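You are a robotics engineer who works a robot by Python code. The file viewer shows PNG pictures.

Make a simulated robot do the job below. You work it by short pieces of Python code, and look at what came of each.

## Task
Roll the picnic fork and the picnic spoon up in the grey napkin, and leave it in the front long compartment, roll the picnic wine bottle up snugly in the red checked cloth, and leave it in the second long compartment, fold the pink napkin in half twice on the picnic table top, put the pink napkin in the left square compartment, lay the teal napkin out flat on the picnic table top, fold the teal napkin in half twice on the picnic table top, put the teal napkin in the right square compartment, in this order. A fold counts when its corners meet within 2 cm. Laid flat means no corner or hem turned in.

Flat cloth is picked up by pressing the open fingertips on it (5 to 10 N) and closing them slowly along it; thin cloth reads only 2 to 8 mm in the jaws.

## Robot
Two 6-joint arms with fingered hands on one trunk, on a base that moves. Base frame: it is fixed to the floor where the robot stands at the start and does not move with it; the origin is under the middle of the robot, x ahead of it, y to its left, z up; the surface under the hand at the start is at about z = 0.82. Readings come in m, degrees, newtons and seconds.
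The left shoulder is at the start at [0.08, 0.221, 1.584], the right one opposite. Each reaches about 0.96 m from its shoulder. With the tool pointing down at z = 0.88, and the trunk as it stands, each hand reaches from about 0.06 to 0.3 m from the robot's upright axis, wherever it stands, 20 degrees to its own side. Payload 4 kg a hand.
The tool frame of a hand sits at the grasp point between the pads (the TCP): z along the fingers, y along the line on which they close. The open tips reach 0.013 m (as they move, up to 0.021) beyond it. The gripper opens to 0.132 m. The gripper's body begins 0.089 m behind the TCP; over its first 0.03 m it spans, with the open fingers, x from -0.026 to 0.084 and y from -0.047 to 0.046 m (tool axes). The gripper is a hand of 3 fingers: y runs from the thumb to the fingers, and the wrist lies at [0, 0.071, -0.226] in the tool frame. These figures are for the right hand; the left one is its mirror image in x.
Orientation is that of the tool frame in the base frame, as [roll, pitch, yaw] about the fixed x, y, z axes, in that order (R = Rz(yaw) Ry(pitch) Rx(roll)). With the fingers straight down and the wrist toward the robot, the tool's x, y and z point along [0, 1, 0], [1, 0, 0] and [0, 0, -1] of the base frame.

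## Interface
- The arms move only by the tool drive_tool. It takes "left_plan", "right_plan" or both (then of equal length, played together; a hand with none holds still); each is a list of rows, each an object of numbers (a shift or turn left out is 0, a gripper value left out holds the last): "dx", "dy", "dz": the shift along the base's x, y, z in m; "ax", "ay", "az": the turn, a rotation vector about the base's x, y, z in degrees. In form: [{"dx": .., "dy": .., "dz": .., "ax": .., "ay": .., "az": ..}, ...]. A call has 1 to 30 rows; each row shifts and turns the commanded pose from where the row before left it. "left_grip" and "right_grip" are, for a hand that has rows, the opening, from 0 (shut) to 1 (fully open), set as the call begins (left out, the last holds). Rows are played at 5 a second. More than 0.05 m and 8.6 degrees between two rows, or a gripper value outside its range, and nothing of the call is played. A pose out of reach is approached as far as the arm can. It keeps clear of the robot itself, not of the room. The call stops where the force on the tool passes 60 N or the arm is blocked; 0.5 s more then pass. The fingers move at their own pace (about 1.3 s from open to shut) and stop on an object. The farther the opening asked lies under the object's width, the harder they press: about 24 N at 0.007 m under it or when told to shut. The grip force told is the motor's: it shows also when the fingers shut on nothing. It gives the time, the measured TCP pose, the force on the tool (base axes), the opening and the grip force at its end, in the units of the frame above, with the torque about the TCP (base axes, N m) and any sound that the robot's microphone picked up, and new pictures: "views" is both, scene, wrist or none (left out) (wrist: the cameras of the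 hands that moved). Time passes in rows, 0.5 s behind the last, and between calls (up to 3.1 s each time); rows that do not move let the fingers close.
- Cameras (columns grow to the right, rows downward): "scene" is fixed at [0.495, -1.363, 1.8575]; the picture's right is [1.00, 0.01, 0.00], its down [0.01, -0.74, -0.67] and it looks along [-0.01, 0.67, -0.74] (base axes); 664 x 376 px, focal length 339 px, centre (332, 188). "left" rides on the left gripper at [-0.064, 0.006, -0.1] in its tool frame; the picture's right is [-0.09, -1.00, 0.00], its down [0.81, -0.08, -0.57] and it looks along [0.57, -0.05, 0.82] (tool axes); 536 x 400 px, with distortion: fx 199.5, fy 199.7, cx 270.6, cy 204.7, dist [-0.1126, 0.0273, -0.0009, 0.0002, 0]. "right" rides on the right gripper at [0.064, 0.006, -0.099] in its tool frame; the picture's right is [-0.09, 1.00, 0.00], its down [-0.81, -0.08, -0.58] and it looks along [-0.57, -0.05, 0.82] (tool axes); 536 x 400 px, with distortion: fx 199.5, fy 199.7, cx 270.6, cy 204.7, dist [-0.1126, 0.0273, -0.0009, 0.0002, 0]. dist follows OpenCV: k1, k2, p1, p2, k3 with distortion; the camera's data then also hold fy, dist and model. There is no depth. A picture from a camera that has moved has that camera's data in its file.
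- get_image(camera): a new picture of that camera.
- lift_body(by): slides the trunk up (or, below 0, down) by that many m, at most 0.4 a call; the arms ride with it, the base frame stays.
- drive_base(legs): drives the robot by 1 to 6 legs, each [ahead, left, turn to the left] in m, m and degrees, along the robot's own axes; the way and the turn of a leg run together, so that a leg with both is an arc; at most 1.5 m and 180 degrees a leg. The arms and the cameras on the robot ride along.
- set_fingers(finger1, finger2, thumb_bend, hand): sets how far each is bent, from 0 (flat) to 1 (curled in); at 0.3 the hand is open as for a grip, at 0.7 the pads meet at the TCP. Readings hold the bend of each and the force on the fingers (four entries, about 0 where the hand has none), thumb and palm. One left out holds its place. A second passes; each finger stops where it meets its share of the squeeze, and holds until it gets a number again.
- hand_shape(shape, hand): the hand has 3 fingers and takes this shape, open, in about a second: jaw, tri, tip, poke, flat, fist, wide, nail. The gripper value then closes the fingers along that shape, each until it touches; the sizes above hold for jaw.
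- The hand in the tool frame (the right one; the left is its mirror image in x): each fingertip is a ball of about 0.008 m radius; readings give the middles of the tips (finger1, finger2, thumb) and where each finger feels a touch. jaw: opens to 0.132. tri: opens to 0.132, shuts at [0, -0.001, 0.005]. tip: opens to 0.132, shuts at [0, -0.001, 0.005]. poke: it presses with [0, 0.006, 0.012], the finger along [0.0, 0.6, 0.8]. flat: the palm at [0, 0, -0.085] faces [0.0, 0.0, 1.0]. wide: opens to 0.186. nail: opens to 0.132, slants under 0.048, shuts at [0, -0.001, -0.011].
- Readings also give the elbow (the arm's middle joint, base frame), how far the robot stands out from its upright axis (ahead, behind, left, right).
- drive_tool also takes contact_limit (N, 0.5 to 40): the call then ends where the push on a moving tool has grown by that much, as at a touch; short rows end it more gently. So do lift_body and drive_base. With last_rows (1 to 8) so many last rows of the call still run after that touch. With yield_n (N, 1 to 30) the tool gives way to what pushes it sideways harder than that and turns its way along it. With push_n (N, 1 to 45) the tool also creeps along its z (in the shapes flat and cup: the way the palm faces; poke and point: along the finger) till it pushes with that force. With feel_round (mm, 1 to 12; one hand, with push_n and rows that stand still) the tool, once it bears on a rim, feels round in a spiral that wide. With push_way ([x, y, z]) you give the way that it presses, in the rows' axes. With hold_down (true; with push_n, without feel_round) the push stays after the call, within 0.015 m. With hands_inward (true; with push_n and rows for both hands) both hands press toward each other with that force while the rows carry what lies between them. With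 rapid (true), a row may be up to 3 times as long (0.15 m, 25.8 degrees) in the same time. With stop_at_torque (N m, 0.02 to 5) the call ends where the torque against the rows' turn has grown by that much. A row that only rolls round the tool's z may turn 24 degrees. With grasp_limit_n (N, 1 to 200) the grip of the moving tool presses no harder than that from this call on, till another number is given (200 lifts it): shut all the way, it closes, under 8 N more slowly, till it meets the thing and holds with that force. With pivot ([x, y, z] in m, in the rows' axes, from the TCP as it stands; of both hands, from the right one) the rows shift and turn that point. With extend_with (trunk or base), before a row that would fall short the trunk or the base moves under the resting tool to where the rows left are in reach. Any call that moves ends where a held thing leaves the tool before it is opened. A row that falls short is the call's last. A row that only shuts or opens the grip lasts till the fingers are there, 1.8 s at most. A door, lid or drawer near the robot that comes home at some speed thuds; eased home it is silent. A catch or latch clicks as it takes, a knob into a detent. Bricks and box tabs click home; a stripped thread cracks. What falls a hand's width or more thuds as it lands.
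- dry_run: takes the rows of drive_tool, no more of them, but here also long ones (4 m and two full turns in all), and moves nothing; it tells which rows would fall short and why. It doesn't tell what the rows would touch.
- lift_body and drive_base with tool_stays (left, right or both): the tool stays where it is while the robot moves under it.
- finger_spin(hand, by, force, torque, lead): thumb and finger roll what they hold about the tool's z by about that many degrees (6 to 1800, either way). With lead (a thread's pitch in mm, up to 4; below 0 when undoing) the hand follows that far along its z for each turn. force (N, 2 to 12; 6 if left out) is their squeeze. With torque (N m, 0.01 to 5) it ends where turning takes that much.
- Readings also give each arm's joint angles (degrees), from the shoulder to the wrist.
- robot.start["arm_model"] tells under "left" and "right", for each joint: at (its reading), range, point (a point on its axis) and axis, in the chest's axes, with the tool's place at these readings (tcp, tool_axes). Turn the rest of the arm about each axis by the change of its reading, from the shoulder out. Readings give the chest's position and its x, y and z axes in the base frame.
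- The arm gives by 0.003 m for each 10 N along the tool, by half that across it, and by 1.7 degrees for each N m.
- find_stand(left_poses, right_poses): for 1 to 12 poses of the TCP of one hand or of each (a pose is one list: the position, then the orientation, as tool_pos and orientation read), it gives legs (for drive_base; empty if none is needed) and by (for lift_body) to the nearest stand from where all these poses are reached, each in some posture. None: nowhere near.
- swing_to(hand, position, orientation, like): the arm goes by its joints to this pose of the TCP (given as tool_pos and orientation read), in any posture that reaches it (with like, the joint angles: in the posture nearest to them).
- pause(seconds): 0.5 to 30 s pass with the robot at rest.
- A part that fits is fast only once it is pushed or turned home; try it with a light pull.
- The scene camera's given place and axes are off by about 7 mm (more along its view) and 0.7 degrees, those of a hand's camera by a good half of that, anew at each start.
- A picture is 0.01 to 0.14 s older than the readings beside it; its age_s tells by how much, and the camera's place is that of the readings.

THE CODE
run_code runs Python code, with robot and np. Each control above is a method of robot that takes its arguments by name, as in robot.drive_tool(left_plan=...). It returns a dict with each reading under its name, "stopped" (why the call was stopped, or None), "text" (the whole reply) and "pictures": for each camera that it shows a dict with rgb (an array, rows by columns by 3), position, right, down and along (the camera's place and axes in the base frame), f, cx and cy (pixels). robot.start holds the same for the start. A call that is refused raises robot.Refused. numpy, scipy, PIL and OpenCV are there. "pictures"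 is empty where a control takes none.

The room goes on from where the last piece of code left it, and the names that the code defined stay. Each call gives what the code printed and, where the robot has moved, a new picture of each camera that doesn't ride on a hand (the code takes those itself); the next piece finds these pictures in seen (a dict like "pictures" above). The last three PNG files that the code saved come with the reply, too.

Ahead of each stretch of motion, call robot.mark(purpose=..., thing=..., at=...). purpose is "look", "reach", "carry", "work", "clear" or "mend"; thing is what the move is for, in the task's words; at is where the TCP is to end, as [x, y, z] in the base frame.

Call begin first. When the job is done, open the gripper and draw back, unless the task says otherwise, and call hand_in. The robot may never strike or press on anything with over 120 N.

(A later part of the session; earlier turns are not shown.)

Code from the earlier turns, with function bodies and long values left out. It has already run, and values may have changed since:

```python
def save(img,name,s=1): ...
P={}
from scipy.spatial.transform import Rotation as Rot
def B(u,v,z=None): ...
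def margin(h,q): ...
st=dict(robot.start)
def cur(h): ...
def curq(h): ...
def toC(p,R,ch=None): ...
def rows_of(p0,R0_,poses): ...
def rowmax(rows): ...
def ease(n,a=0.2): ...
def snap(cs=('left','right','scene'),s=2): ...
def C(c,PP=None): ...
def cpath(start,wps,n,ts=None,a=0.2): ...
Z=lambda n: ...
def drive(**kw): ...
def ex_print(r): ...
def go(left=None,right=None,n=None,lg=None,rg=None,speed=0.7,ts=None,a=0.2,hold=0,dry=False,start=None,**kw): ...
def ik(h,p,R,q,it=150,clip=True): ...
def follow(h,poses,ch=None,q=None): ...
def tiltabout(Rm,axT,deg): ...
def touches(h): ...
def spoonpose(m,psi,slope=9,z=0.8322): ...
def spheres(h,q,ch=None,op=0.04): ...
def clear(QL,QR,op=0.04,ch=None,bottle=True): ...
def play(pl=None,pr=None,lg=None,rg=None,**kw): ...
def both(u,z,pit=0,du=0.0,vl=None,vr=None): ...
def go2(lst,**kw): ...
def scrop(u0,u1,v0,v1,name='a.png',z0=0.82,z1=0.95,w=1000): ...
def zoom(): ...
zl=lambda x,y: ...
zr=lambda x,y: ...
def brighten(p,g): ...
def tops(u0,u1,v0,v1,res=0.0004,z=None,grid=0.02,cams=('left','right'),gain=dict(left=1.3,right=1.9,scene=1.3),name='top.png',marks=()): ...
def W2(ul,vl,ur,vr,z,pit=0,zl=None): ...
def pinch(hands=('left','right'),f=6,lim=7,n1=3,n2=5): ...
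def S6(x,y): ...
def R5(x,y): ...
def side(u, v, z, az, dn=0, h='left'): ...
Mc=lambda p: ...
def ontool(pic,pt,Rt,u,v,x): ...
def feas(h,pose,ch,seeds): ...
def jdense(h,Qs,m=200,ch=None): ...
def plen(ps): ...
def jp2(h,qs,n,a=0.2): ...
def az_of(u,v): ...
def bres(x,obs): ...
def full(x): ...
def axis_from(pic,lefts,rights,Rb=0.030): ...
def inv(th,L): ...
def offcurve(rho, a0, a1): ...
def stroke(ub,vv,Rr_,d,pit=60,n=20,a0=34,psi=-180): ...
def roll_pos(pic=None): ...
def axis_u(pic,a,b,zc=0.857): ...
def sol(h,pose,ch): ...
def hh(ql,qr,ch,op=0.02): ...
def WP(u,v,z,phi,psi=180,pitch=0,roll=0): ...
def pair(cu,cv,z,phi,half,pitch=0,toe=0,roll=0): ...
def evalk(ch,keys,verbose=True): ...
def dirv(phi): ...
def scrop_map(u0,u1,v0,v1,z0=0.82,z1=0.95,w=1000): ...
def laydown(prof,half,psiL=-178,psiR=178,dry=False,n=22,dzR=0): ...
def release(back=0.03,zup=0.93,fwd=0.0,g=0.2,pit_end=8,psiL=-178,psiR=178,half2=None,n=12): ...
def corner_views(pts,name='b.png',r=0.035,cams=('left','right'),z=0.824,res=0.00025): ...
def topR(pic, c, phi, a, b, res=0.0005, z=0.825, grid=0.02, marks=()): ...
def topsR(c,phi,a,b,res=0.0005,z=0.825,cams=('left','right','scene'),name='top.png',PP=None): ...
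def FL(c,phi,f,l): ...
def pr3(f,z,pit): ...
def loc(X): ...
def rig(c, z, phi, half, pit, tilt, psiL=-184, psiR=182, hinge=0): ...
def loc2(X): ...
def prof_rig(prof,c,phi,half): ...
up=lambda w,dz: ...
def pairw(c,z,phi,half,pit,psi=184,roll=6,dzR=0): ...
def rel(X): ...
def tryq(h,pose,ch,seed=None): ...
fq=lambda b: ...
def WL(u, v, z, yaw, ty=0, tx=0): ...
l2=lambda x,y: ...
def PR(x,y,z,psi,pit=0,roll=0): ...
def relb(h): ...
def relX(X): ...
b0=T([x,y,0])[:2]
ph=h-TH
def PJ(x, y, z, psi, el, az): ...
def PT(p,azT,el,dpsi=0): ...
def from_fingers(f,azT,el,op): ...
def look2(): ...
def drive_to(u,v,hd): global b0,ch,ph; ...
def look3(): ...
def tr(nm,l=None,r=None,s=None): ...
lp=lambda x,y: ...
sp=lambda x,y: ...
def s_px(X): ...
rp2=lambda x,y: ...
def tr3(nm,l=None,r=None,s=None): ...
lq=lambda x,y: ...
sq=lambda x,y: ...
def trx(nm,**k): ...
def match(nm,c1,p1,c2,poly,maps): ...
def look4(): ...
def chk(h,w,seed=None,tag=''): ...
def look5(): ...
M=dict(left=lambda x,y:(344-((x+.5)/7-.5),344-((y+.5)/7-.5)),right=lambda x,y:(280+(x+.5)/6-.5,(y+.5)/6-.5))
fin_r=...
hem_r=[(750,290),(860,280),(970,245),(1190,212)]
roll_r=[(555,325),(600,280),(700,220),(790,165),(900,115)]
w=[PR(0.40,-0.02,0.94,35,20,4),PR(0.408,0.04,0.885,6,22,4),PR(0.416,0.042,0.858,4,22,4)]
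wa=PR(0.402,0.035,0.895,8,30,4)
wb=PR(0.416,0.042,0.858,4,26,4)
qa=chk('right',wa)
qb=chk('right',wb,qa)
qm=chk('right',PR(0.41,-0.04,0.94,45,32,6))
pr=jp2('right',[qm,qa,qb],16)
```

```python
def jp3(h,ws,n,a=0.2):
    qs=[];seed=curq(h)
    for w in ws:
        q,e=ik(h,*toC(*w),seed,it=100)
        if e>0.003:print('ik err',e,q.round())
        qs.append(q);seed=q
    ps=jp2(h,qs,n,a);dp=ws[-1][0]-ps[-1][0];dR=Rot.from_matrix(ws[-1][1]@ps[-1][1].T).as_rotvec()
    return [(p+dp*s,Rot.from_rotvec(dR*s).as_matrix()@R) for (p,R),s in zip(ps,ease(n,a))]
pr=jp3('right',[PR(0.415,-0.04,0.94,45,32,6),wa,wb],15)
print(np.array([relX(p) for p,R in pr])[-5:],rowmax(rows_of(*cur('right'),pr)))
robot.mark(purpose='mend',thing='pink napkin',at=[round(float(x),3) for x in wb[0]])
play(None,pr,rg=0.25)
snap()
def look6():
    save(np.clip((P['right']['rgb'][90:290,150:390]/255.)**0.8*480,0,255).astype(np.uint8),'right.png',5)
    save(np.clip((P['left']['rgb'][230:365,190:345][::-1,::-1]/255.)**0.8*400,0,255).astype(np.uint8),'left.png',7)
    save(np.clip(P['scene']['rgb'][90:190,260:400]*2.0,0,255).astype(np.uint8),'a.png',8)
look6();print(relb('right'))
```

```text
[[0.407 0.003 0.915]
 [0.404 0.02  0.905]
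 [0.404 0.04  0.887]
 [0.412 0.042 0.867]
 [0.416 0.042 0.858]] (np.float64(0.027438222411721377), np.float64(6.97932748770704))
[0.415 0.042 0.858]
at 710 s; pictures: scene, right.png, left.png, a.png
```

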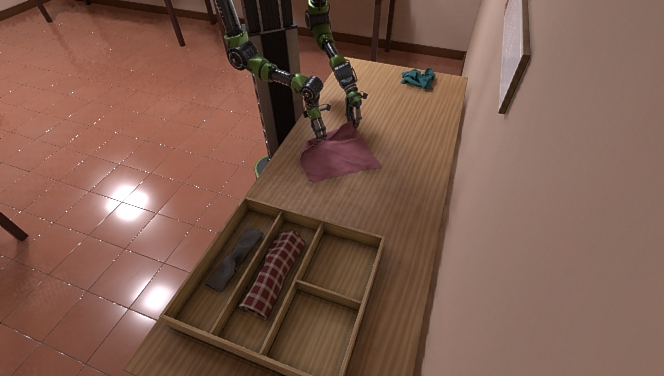

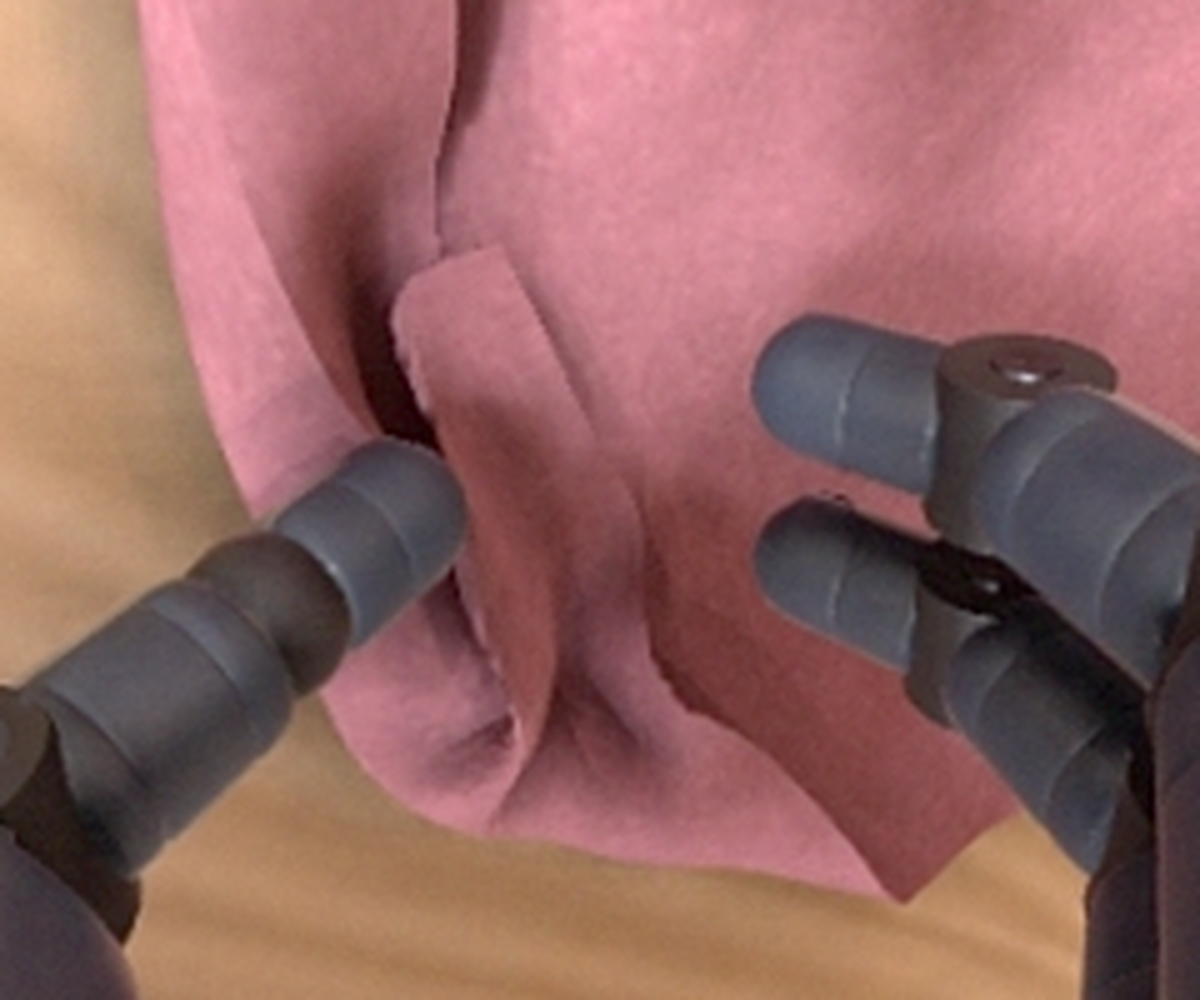

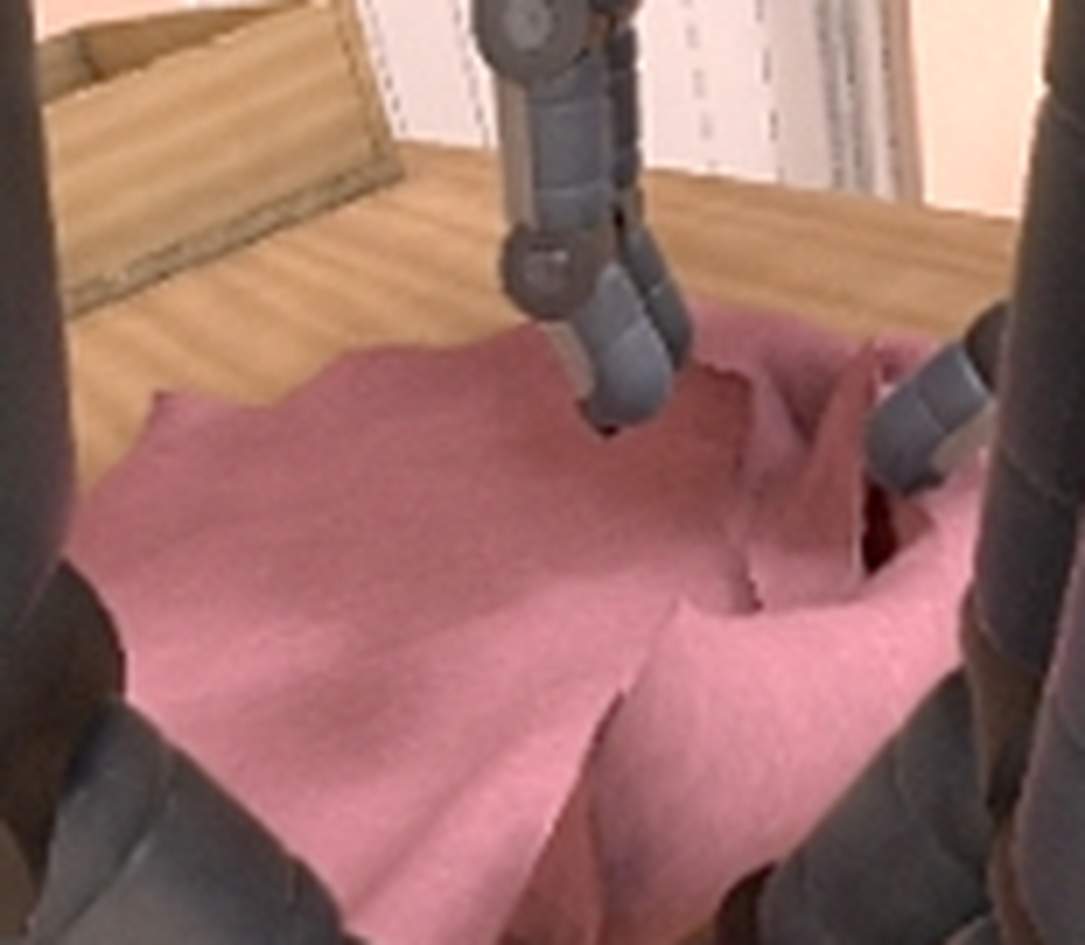

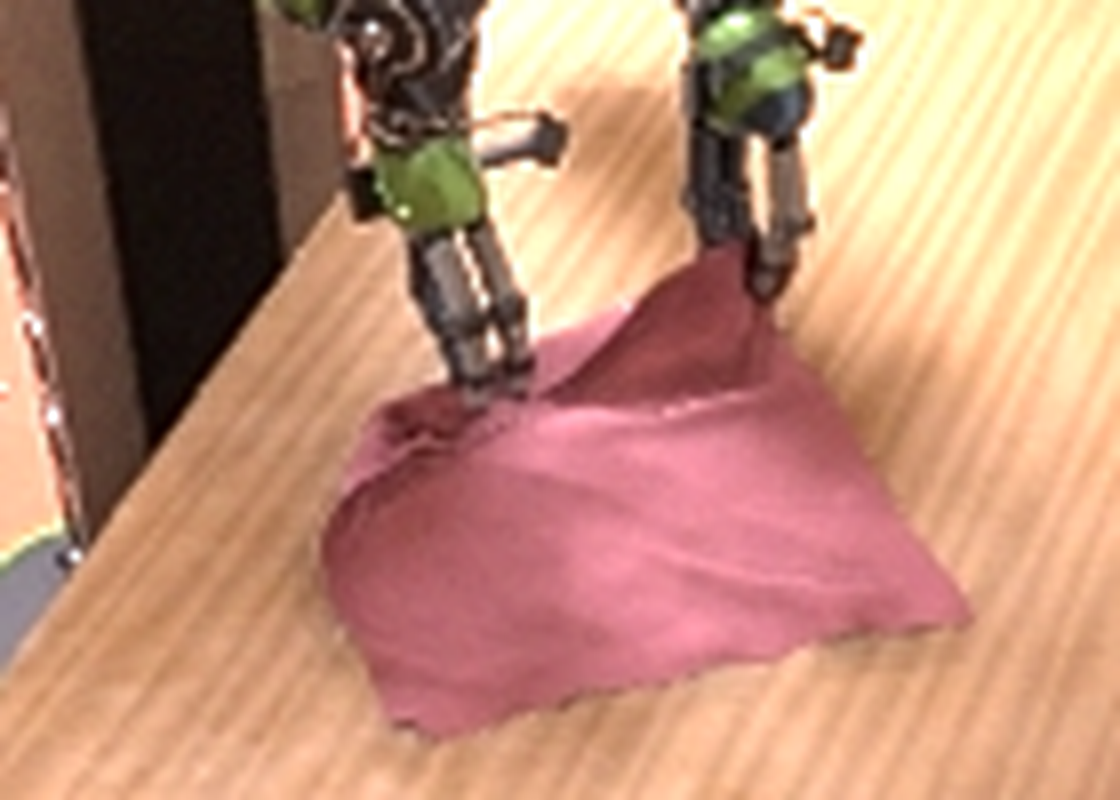

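```python
go(None,PR(0.420,0.042,0.8445,4,15,4),n=4,a=0.3)
go(None,PR(0.409,0.042,0.8405,4,14,4),n=4,a=0.2,hold=3,rg=0,grasp_limit_n=18)
print(relb('right'),st['right_opening'],st['right_grip_force'],st['right_force'],st['right_fingertips'])
snap();look6()
```

```text
[0.407 0.041 0.842] 0.0 7.1 [-1.0, 0.2, -0.8] [[0.0121, 0.0053, 0.0059], [-0.0119, 0.0067, 0.0073], [-0.0002, -0.0043, 0.0052]]
at 717 s; pictures: scene, right.png, left.png, a.png
```

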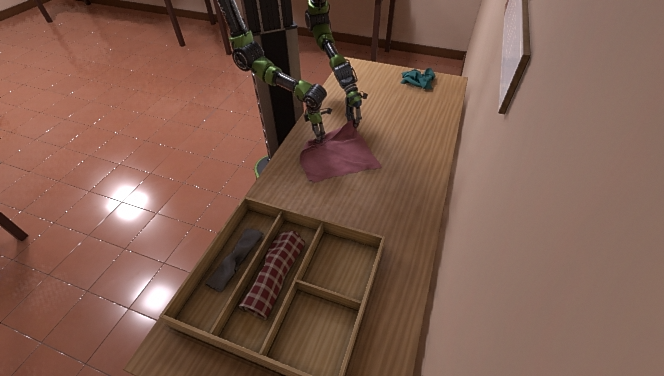

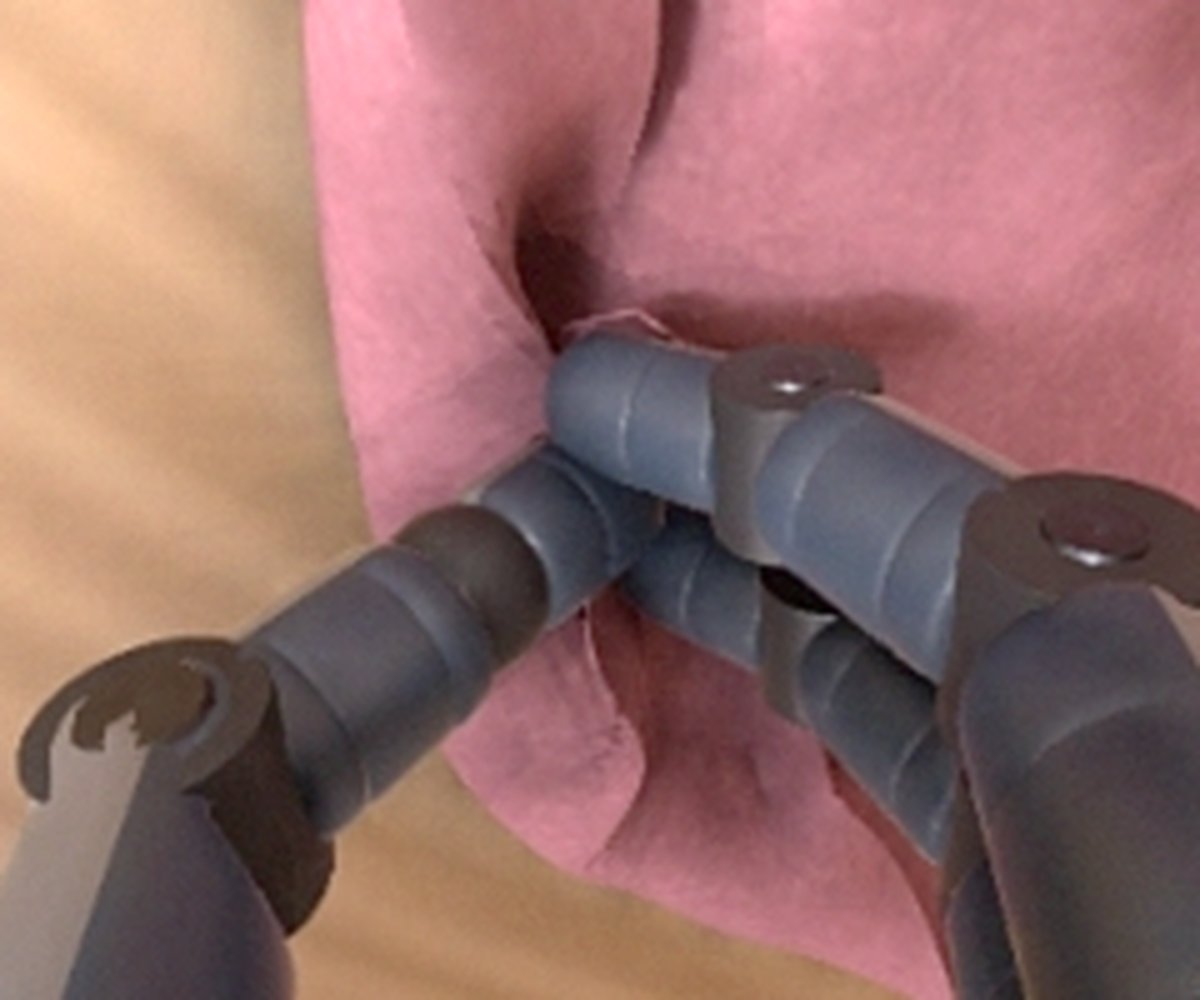

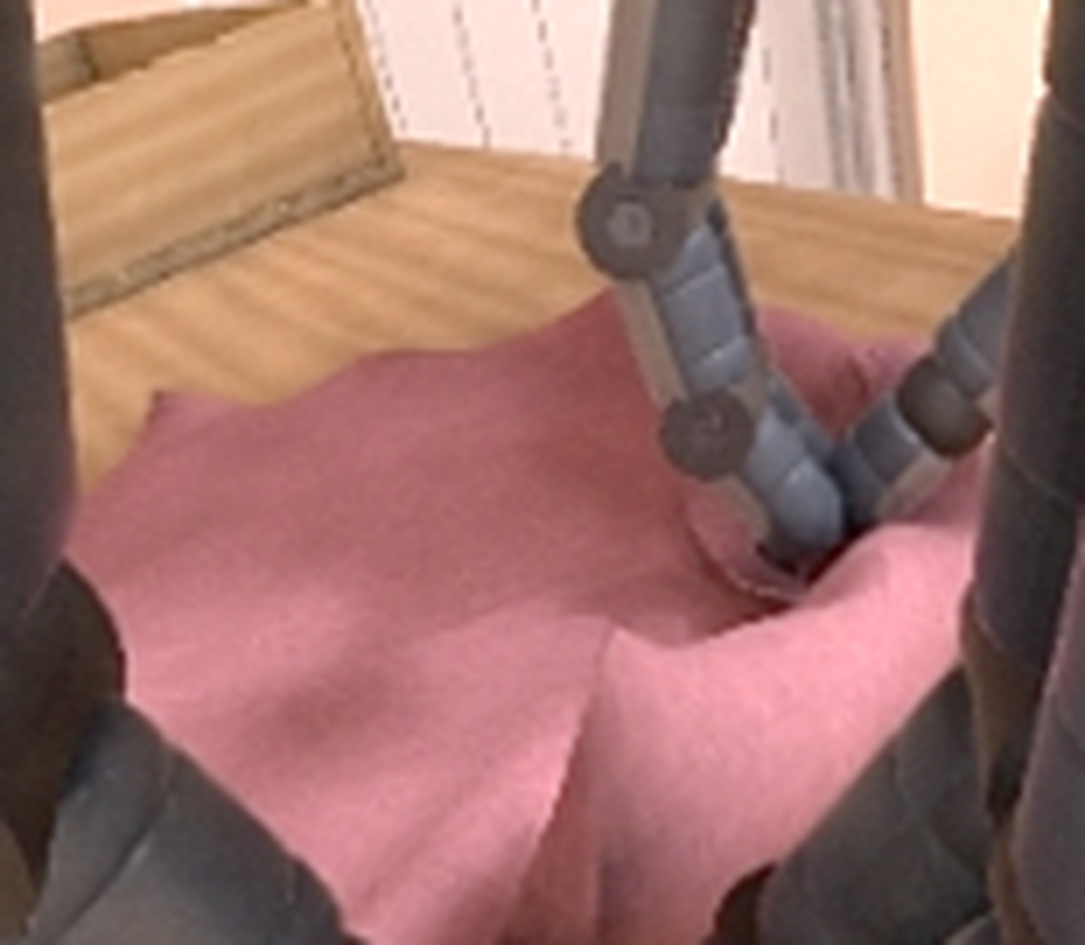

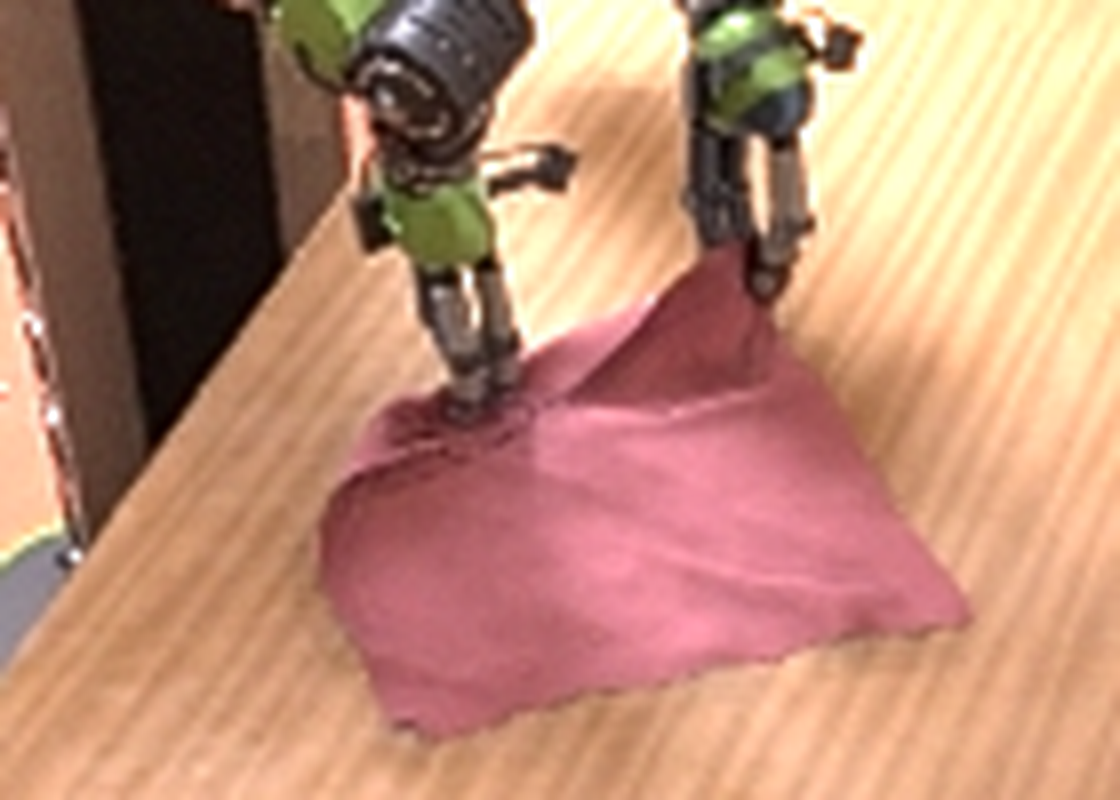

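```python
w=[PR(0.395,0.0,0.8405,4,12,4),PR(0.365,-0.045,0.8405,4,11,4),PR(0.338,-0.075,0.8405,4,10,4)]
ps=cpath(cur('right'),w,14,None,0.2);Q,e=follow('right',ps);print(e,min(margin('right',q) for q in Q),Q[-1].round())
robot.mark(purpose='mend',thing='pink napkin',at=[round(float(x),3) for x in w[-1][0]])
drive(right_plan=Z(2)+rows_of(*cur('right'),ps),push_n=2)
print(relb('right'),st['right_force'],st['left_force'])
snap();look6()
```

```text
3.2607755560204376e-05 5.059582775386161 [ -25.   -8.   91.   14. -110.   21.]
[ 0.347 -0.065  0.836] [31.4, 5.6, 9.1] [-30.5, -6.2, -3.5]
at 721 s; pictures: scene, right.png, left.png, a.png
```

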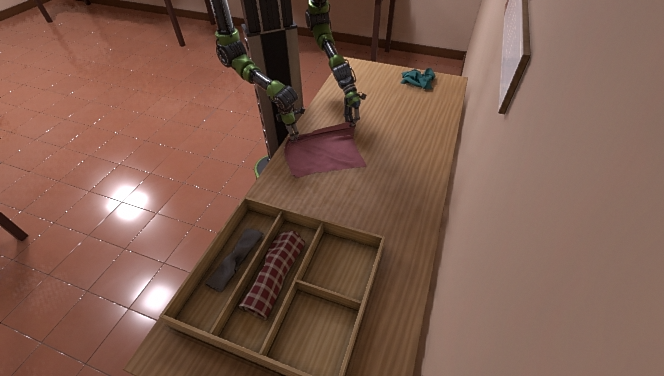

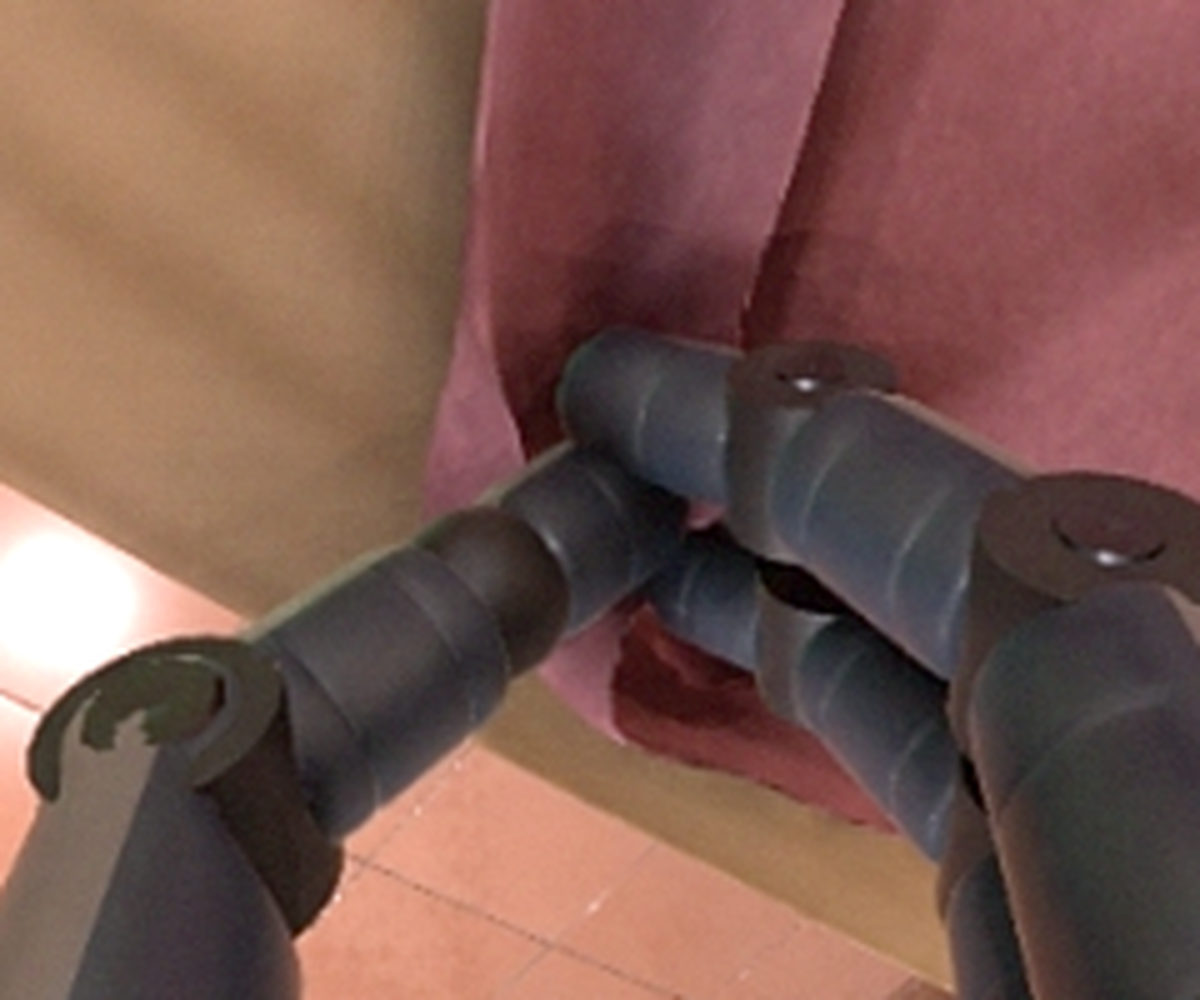

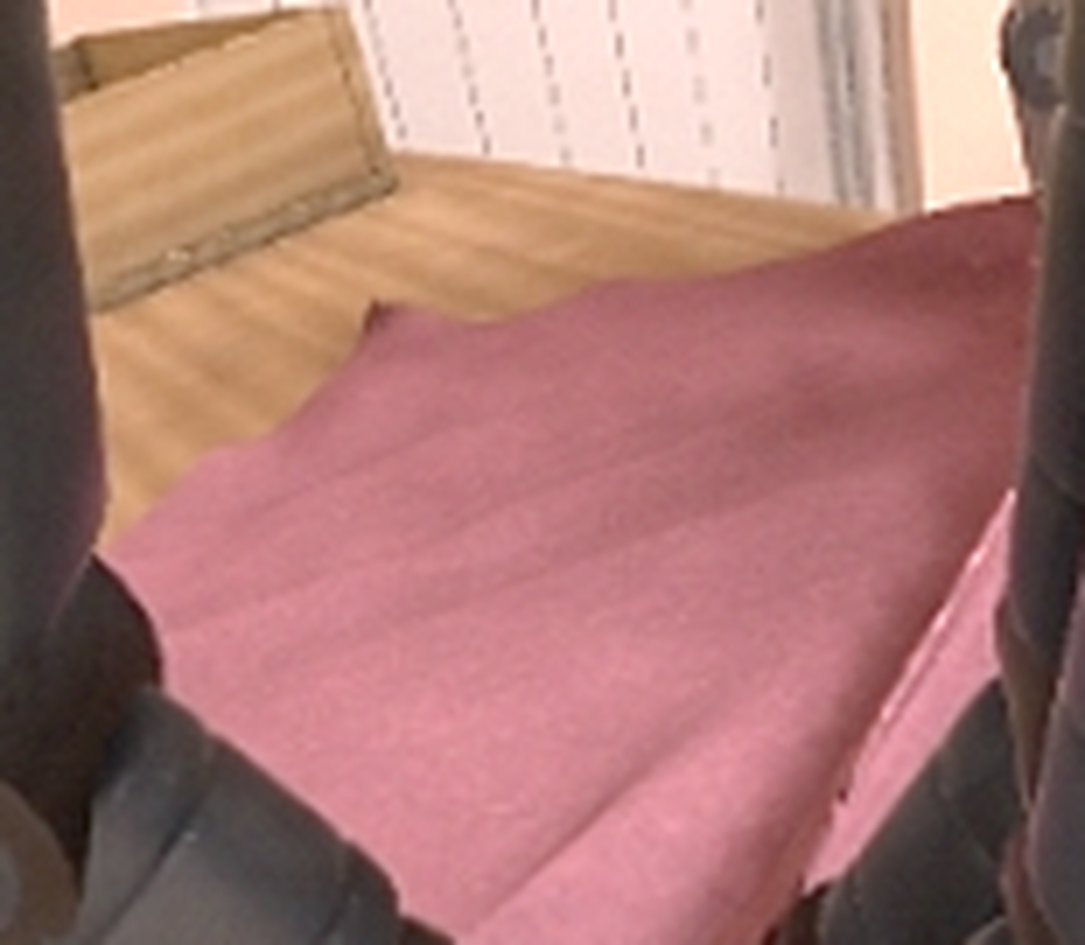

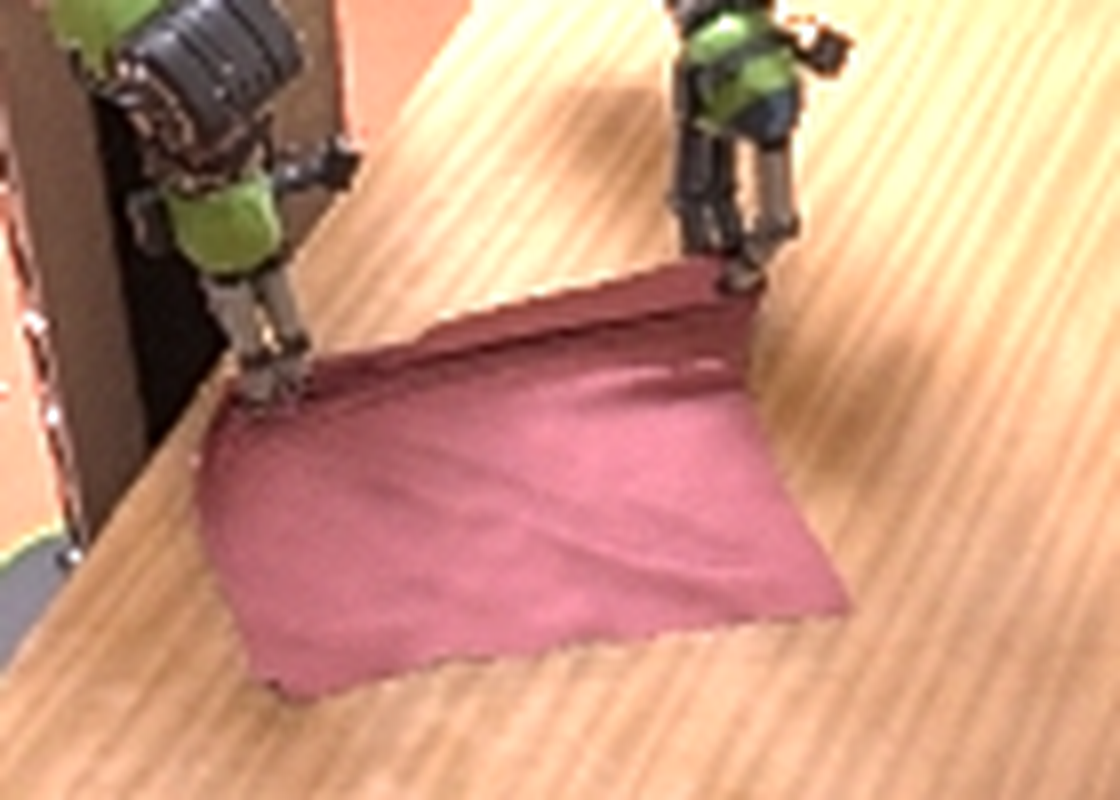

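```python
w=[PR(0.358,-0.035,0.845,4,12,4),PR(0.385,-0.02,0.885,4,22,8)]
robot.mark(purpose='mend',thing='pink napkin',at=[round(float(x),3) for x in w[-1][0]])
go(None,w,n=7,a=0.25,rg=0)
print(relb('right'),relb('left'),st['right_force'],st['left_force'],st['right_fingertips'],st['left_fingertips'])
snap();look5();save(np.clip(P['scene']['rgb'][90:190,260:400]*2.0,0,255).astype(np.uint8),'a.png',8)
```

```text
[ 0.379 -0.03   0.88 ] [0.399 0.222 0.864] [-0.1, 0.3, 0.4] [0.2, 0.1, -0.3] [[0.0129, 0.0034, 0.005], [-0.0119, 0.0067, 0.0073], [0.0008, 0.0001, 0.0038]] [[-0.0125, 0.0055, 0.0077], [0.012, 0.0071, 0.0073], [-0.0007, 0.0017, 0.0024]]
at 724 s; pictures: scene, left.png, right.png, a.png
```

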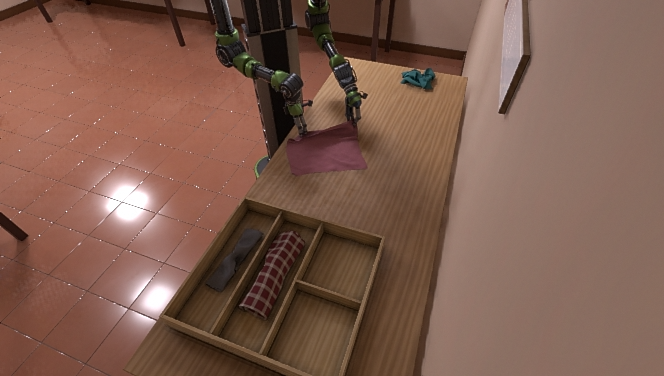

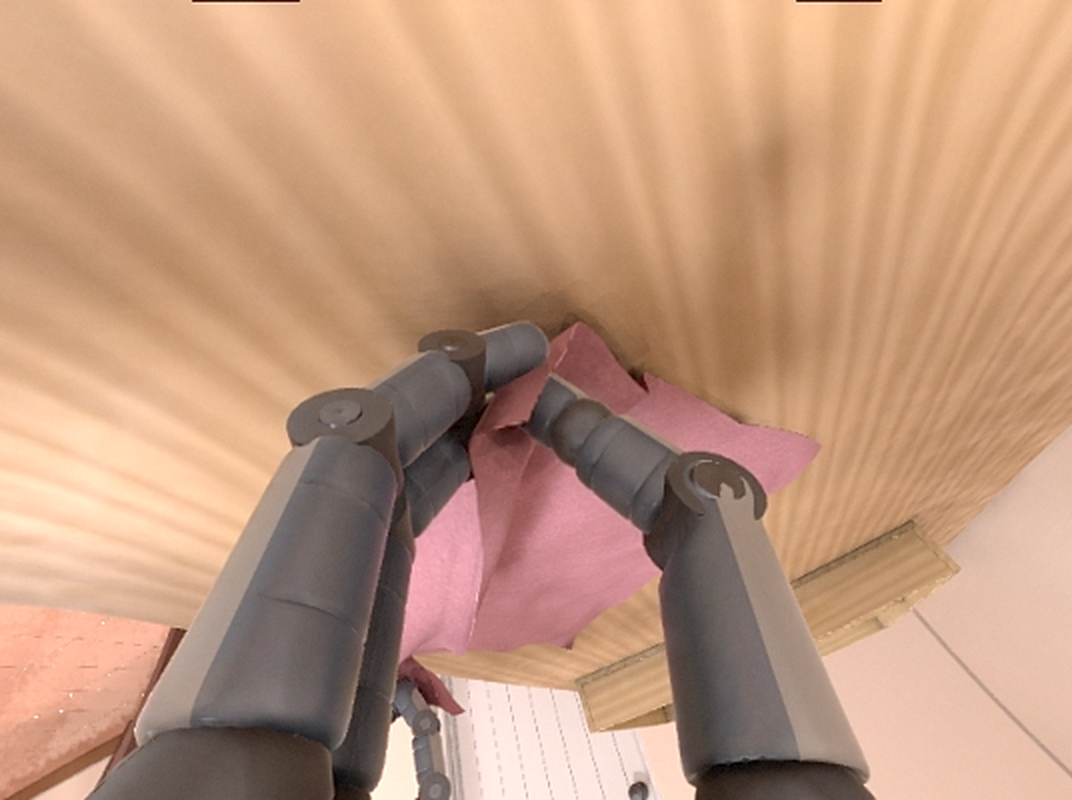

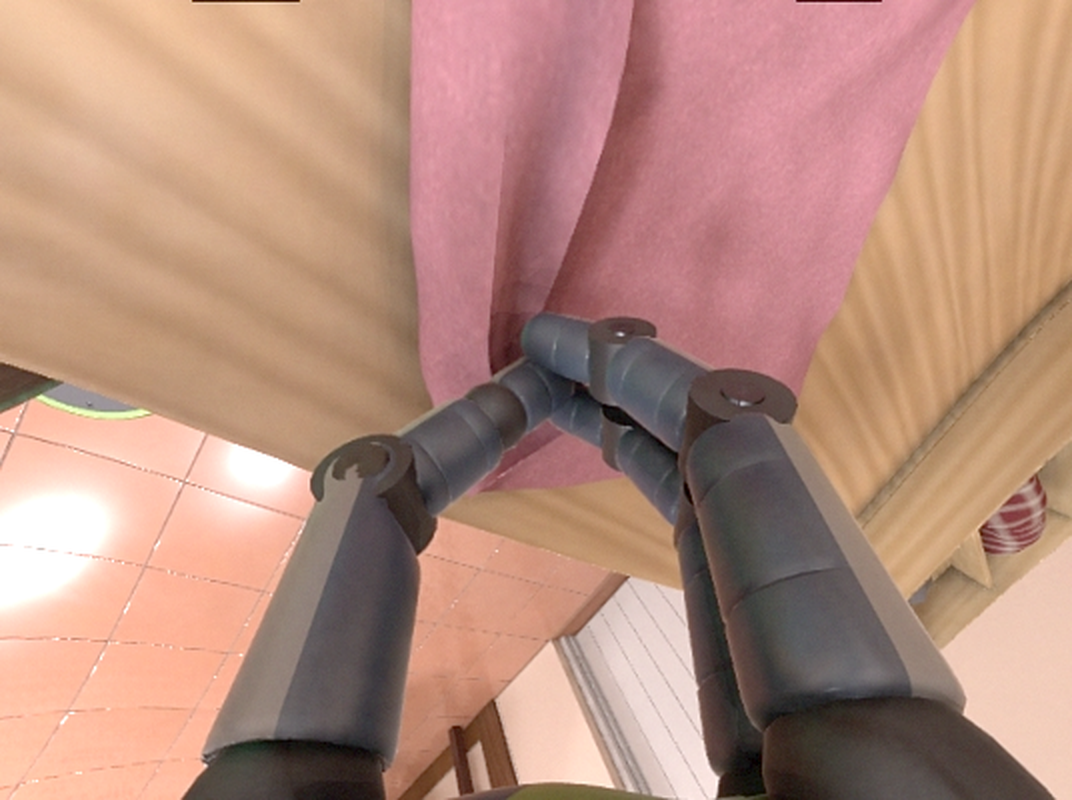

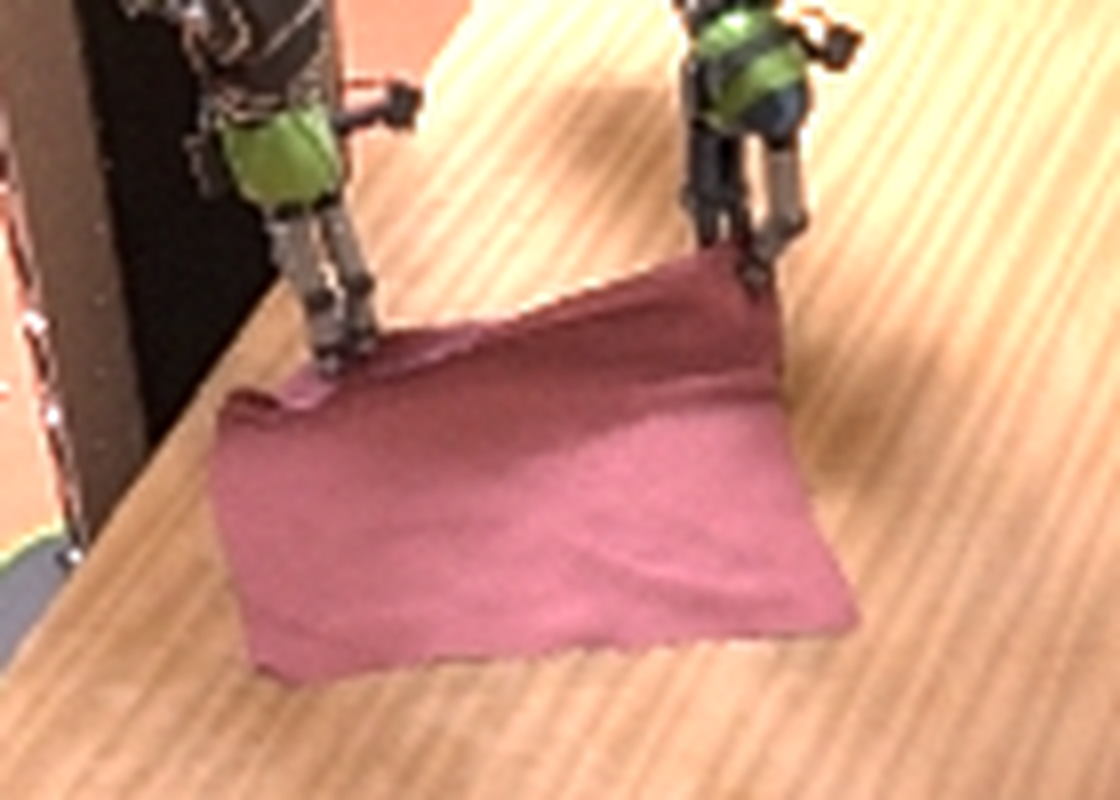

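```python
snap();cc=FL(b0,ph,0.50,0.05)
topsR(cc,ph,0.24,0.24,res=0.0006,cams=('right','scene'),name='top.png')
save(np.clip((P['left']['rgb'][130:380,170:420][::-1,::-1]/255.)**0.8*400,0,255).astype(np.uint8),'left.png',4)
save(np.clip((P['right']['rgb'][90:290,150:390]/255.)**0.8*480,0,255).astype(np.uint8),'right.png',4)
```

```text
at 726 s; pictures: top.png, left.png, right.png
```

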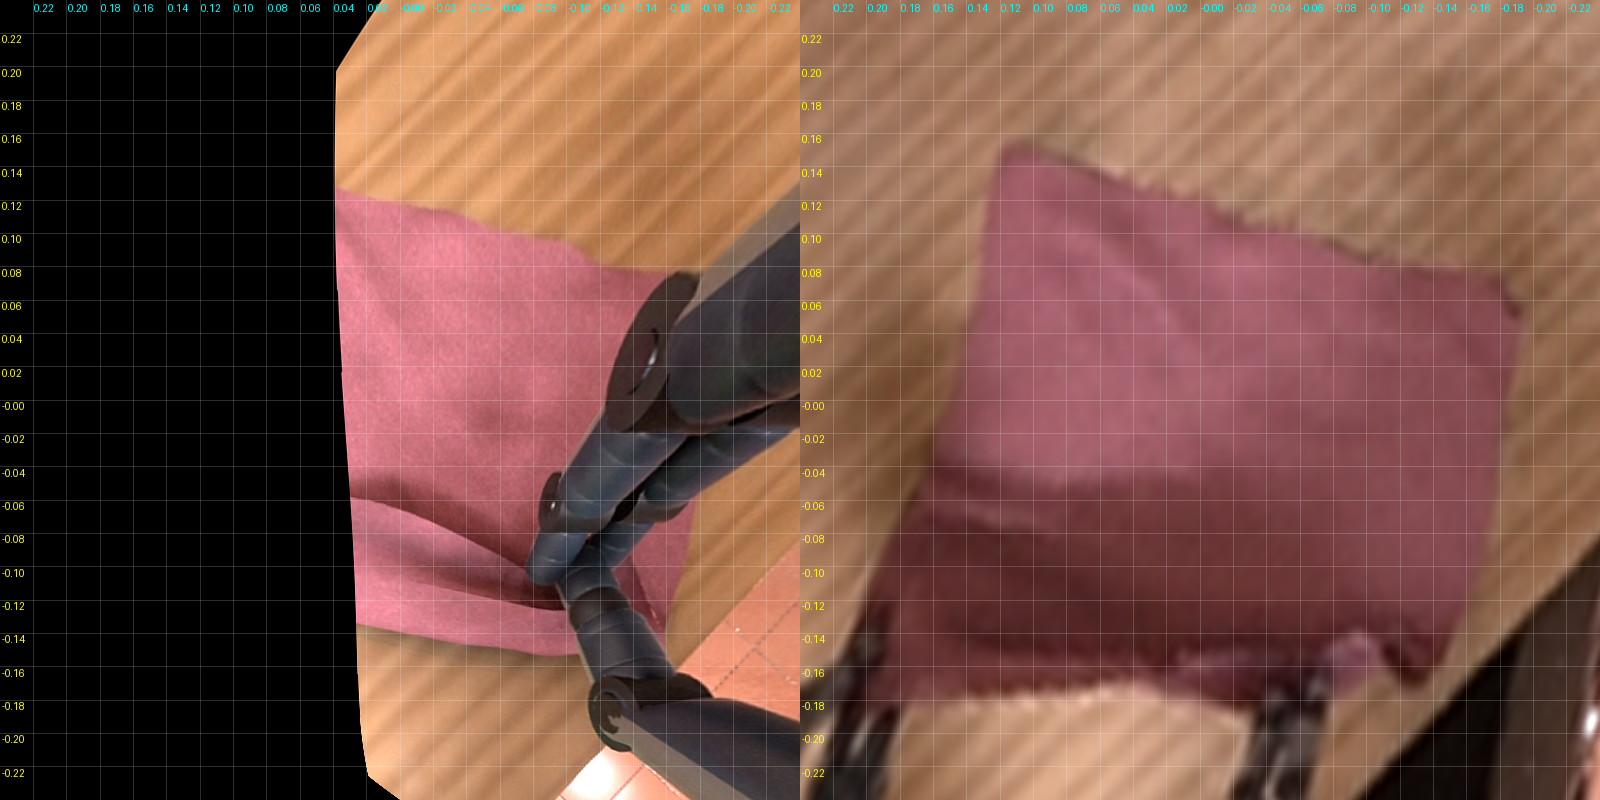

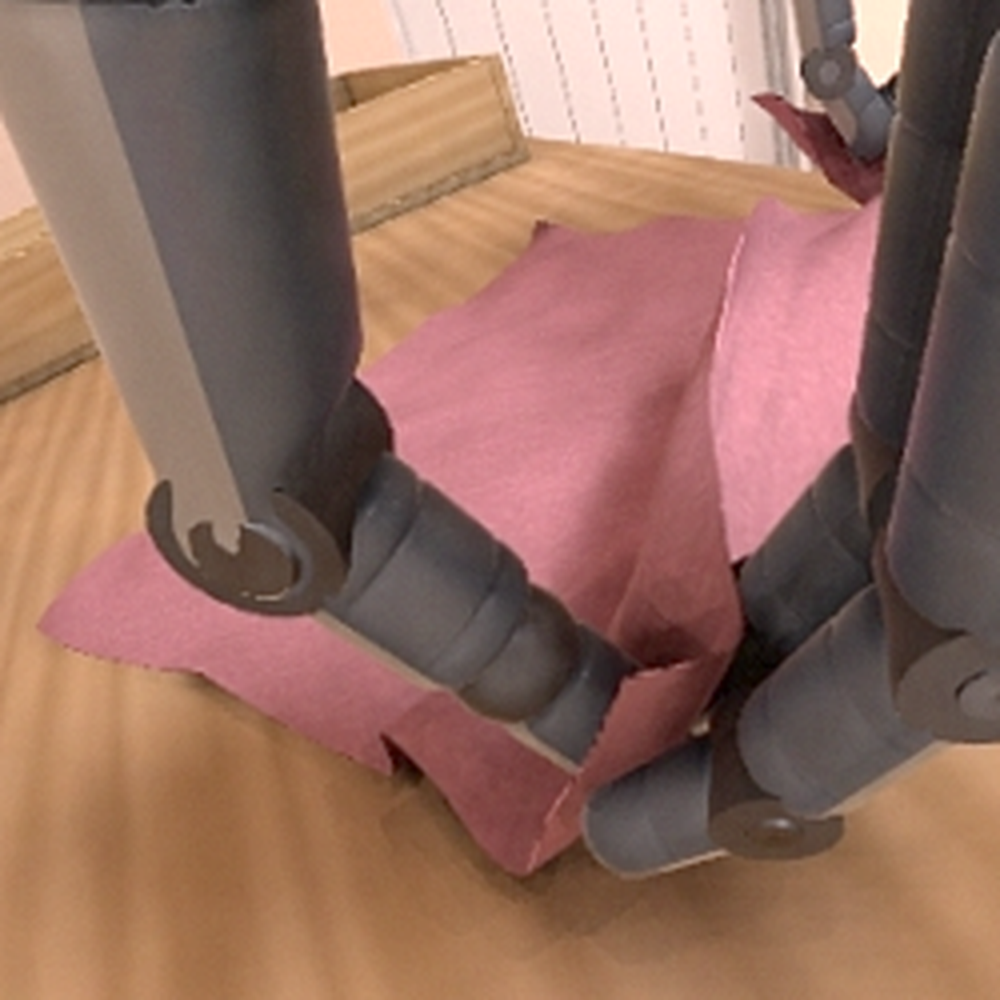

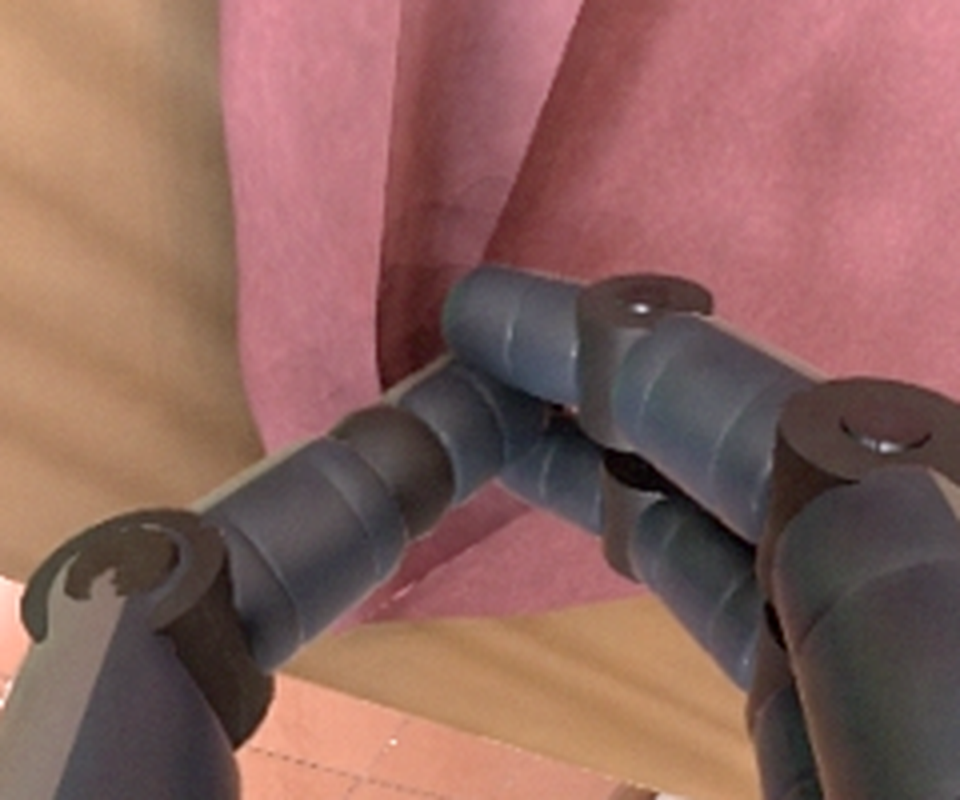

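```python
nb=FL(b0,ph,-0.075,0.05)
robot.mark(purpose='mend',thing='pink napkin',at=[round(float(x),3) for x in B(*FL(nb,ph,0.36,0.222),0.85)])
drive_to(*nb,ph)
wl=[PJ(0.36,0.222,0.852,-168,16,-10)];wr=[PR(0.365,-0.028,0.858,4,50,10)]
for h,w in(('left',wl[0]),('right',wr[0])):chk(h,w)
go(wl,wr,n=7,a=0.25,lg=0,rg=0)
print(b0,ph,relb('right'),relb('left'),st['right_force'],st['left_force'])
snap();look5();save(np.clip(P['scene']['rgb'][90:190,260:400]*2.0,0,255).astype(np.uint8),'a.png',8)
```

```text
l [  -2.  -31.  104.  -22.  -19. -146.] 0.0001 25.6
 r [-46. -21.  98.  -2. -65.  45.] 0.0 44.8
[0.109 0.361] -47.199999999999996 [ 0.365 -0.028  0.861] [0.36  0.224 0.851] [-0.6, 0.1, 0.7] [-0.3, 1.1, -0.6]
at 732 s; pictures: scene, left.png, right.png, a.png
```

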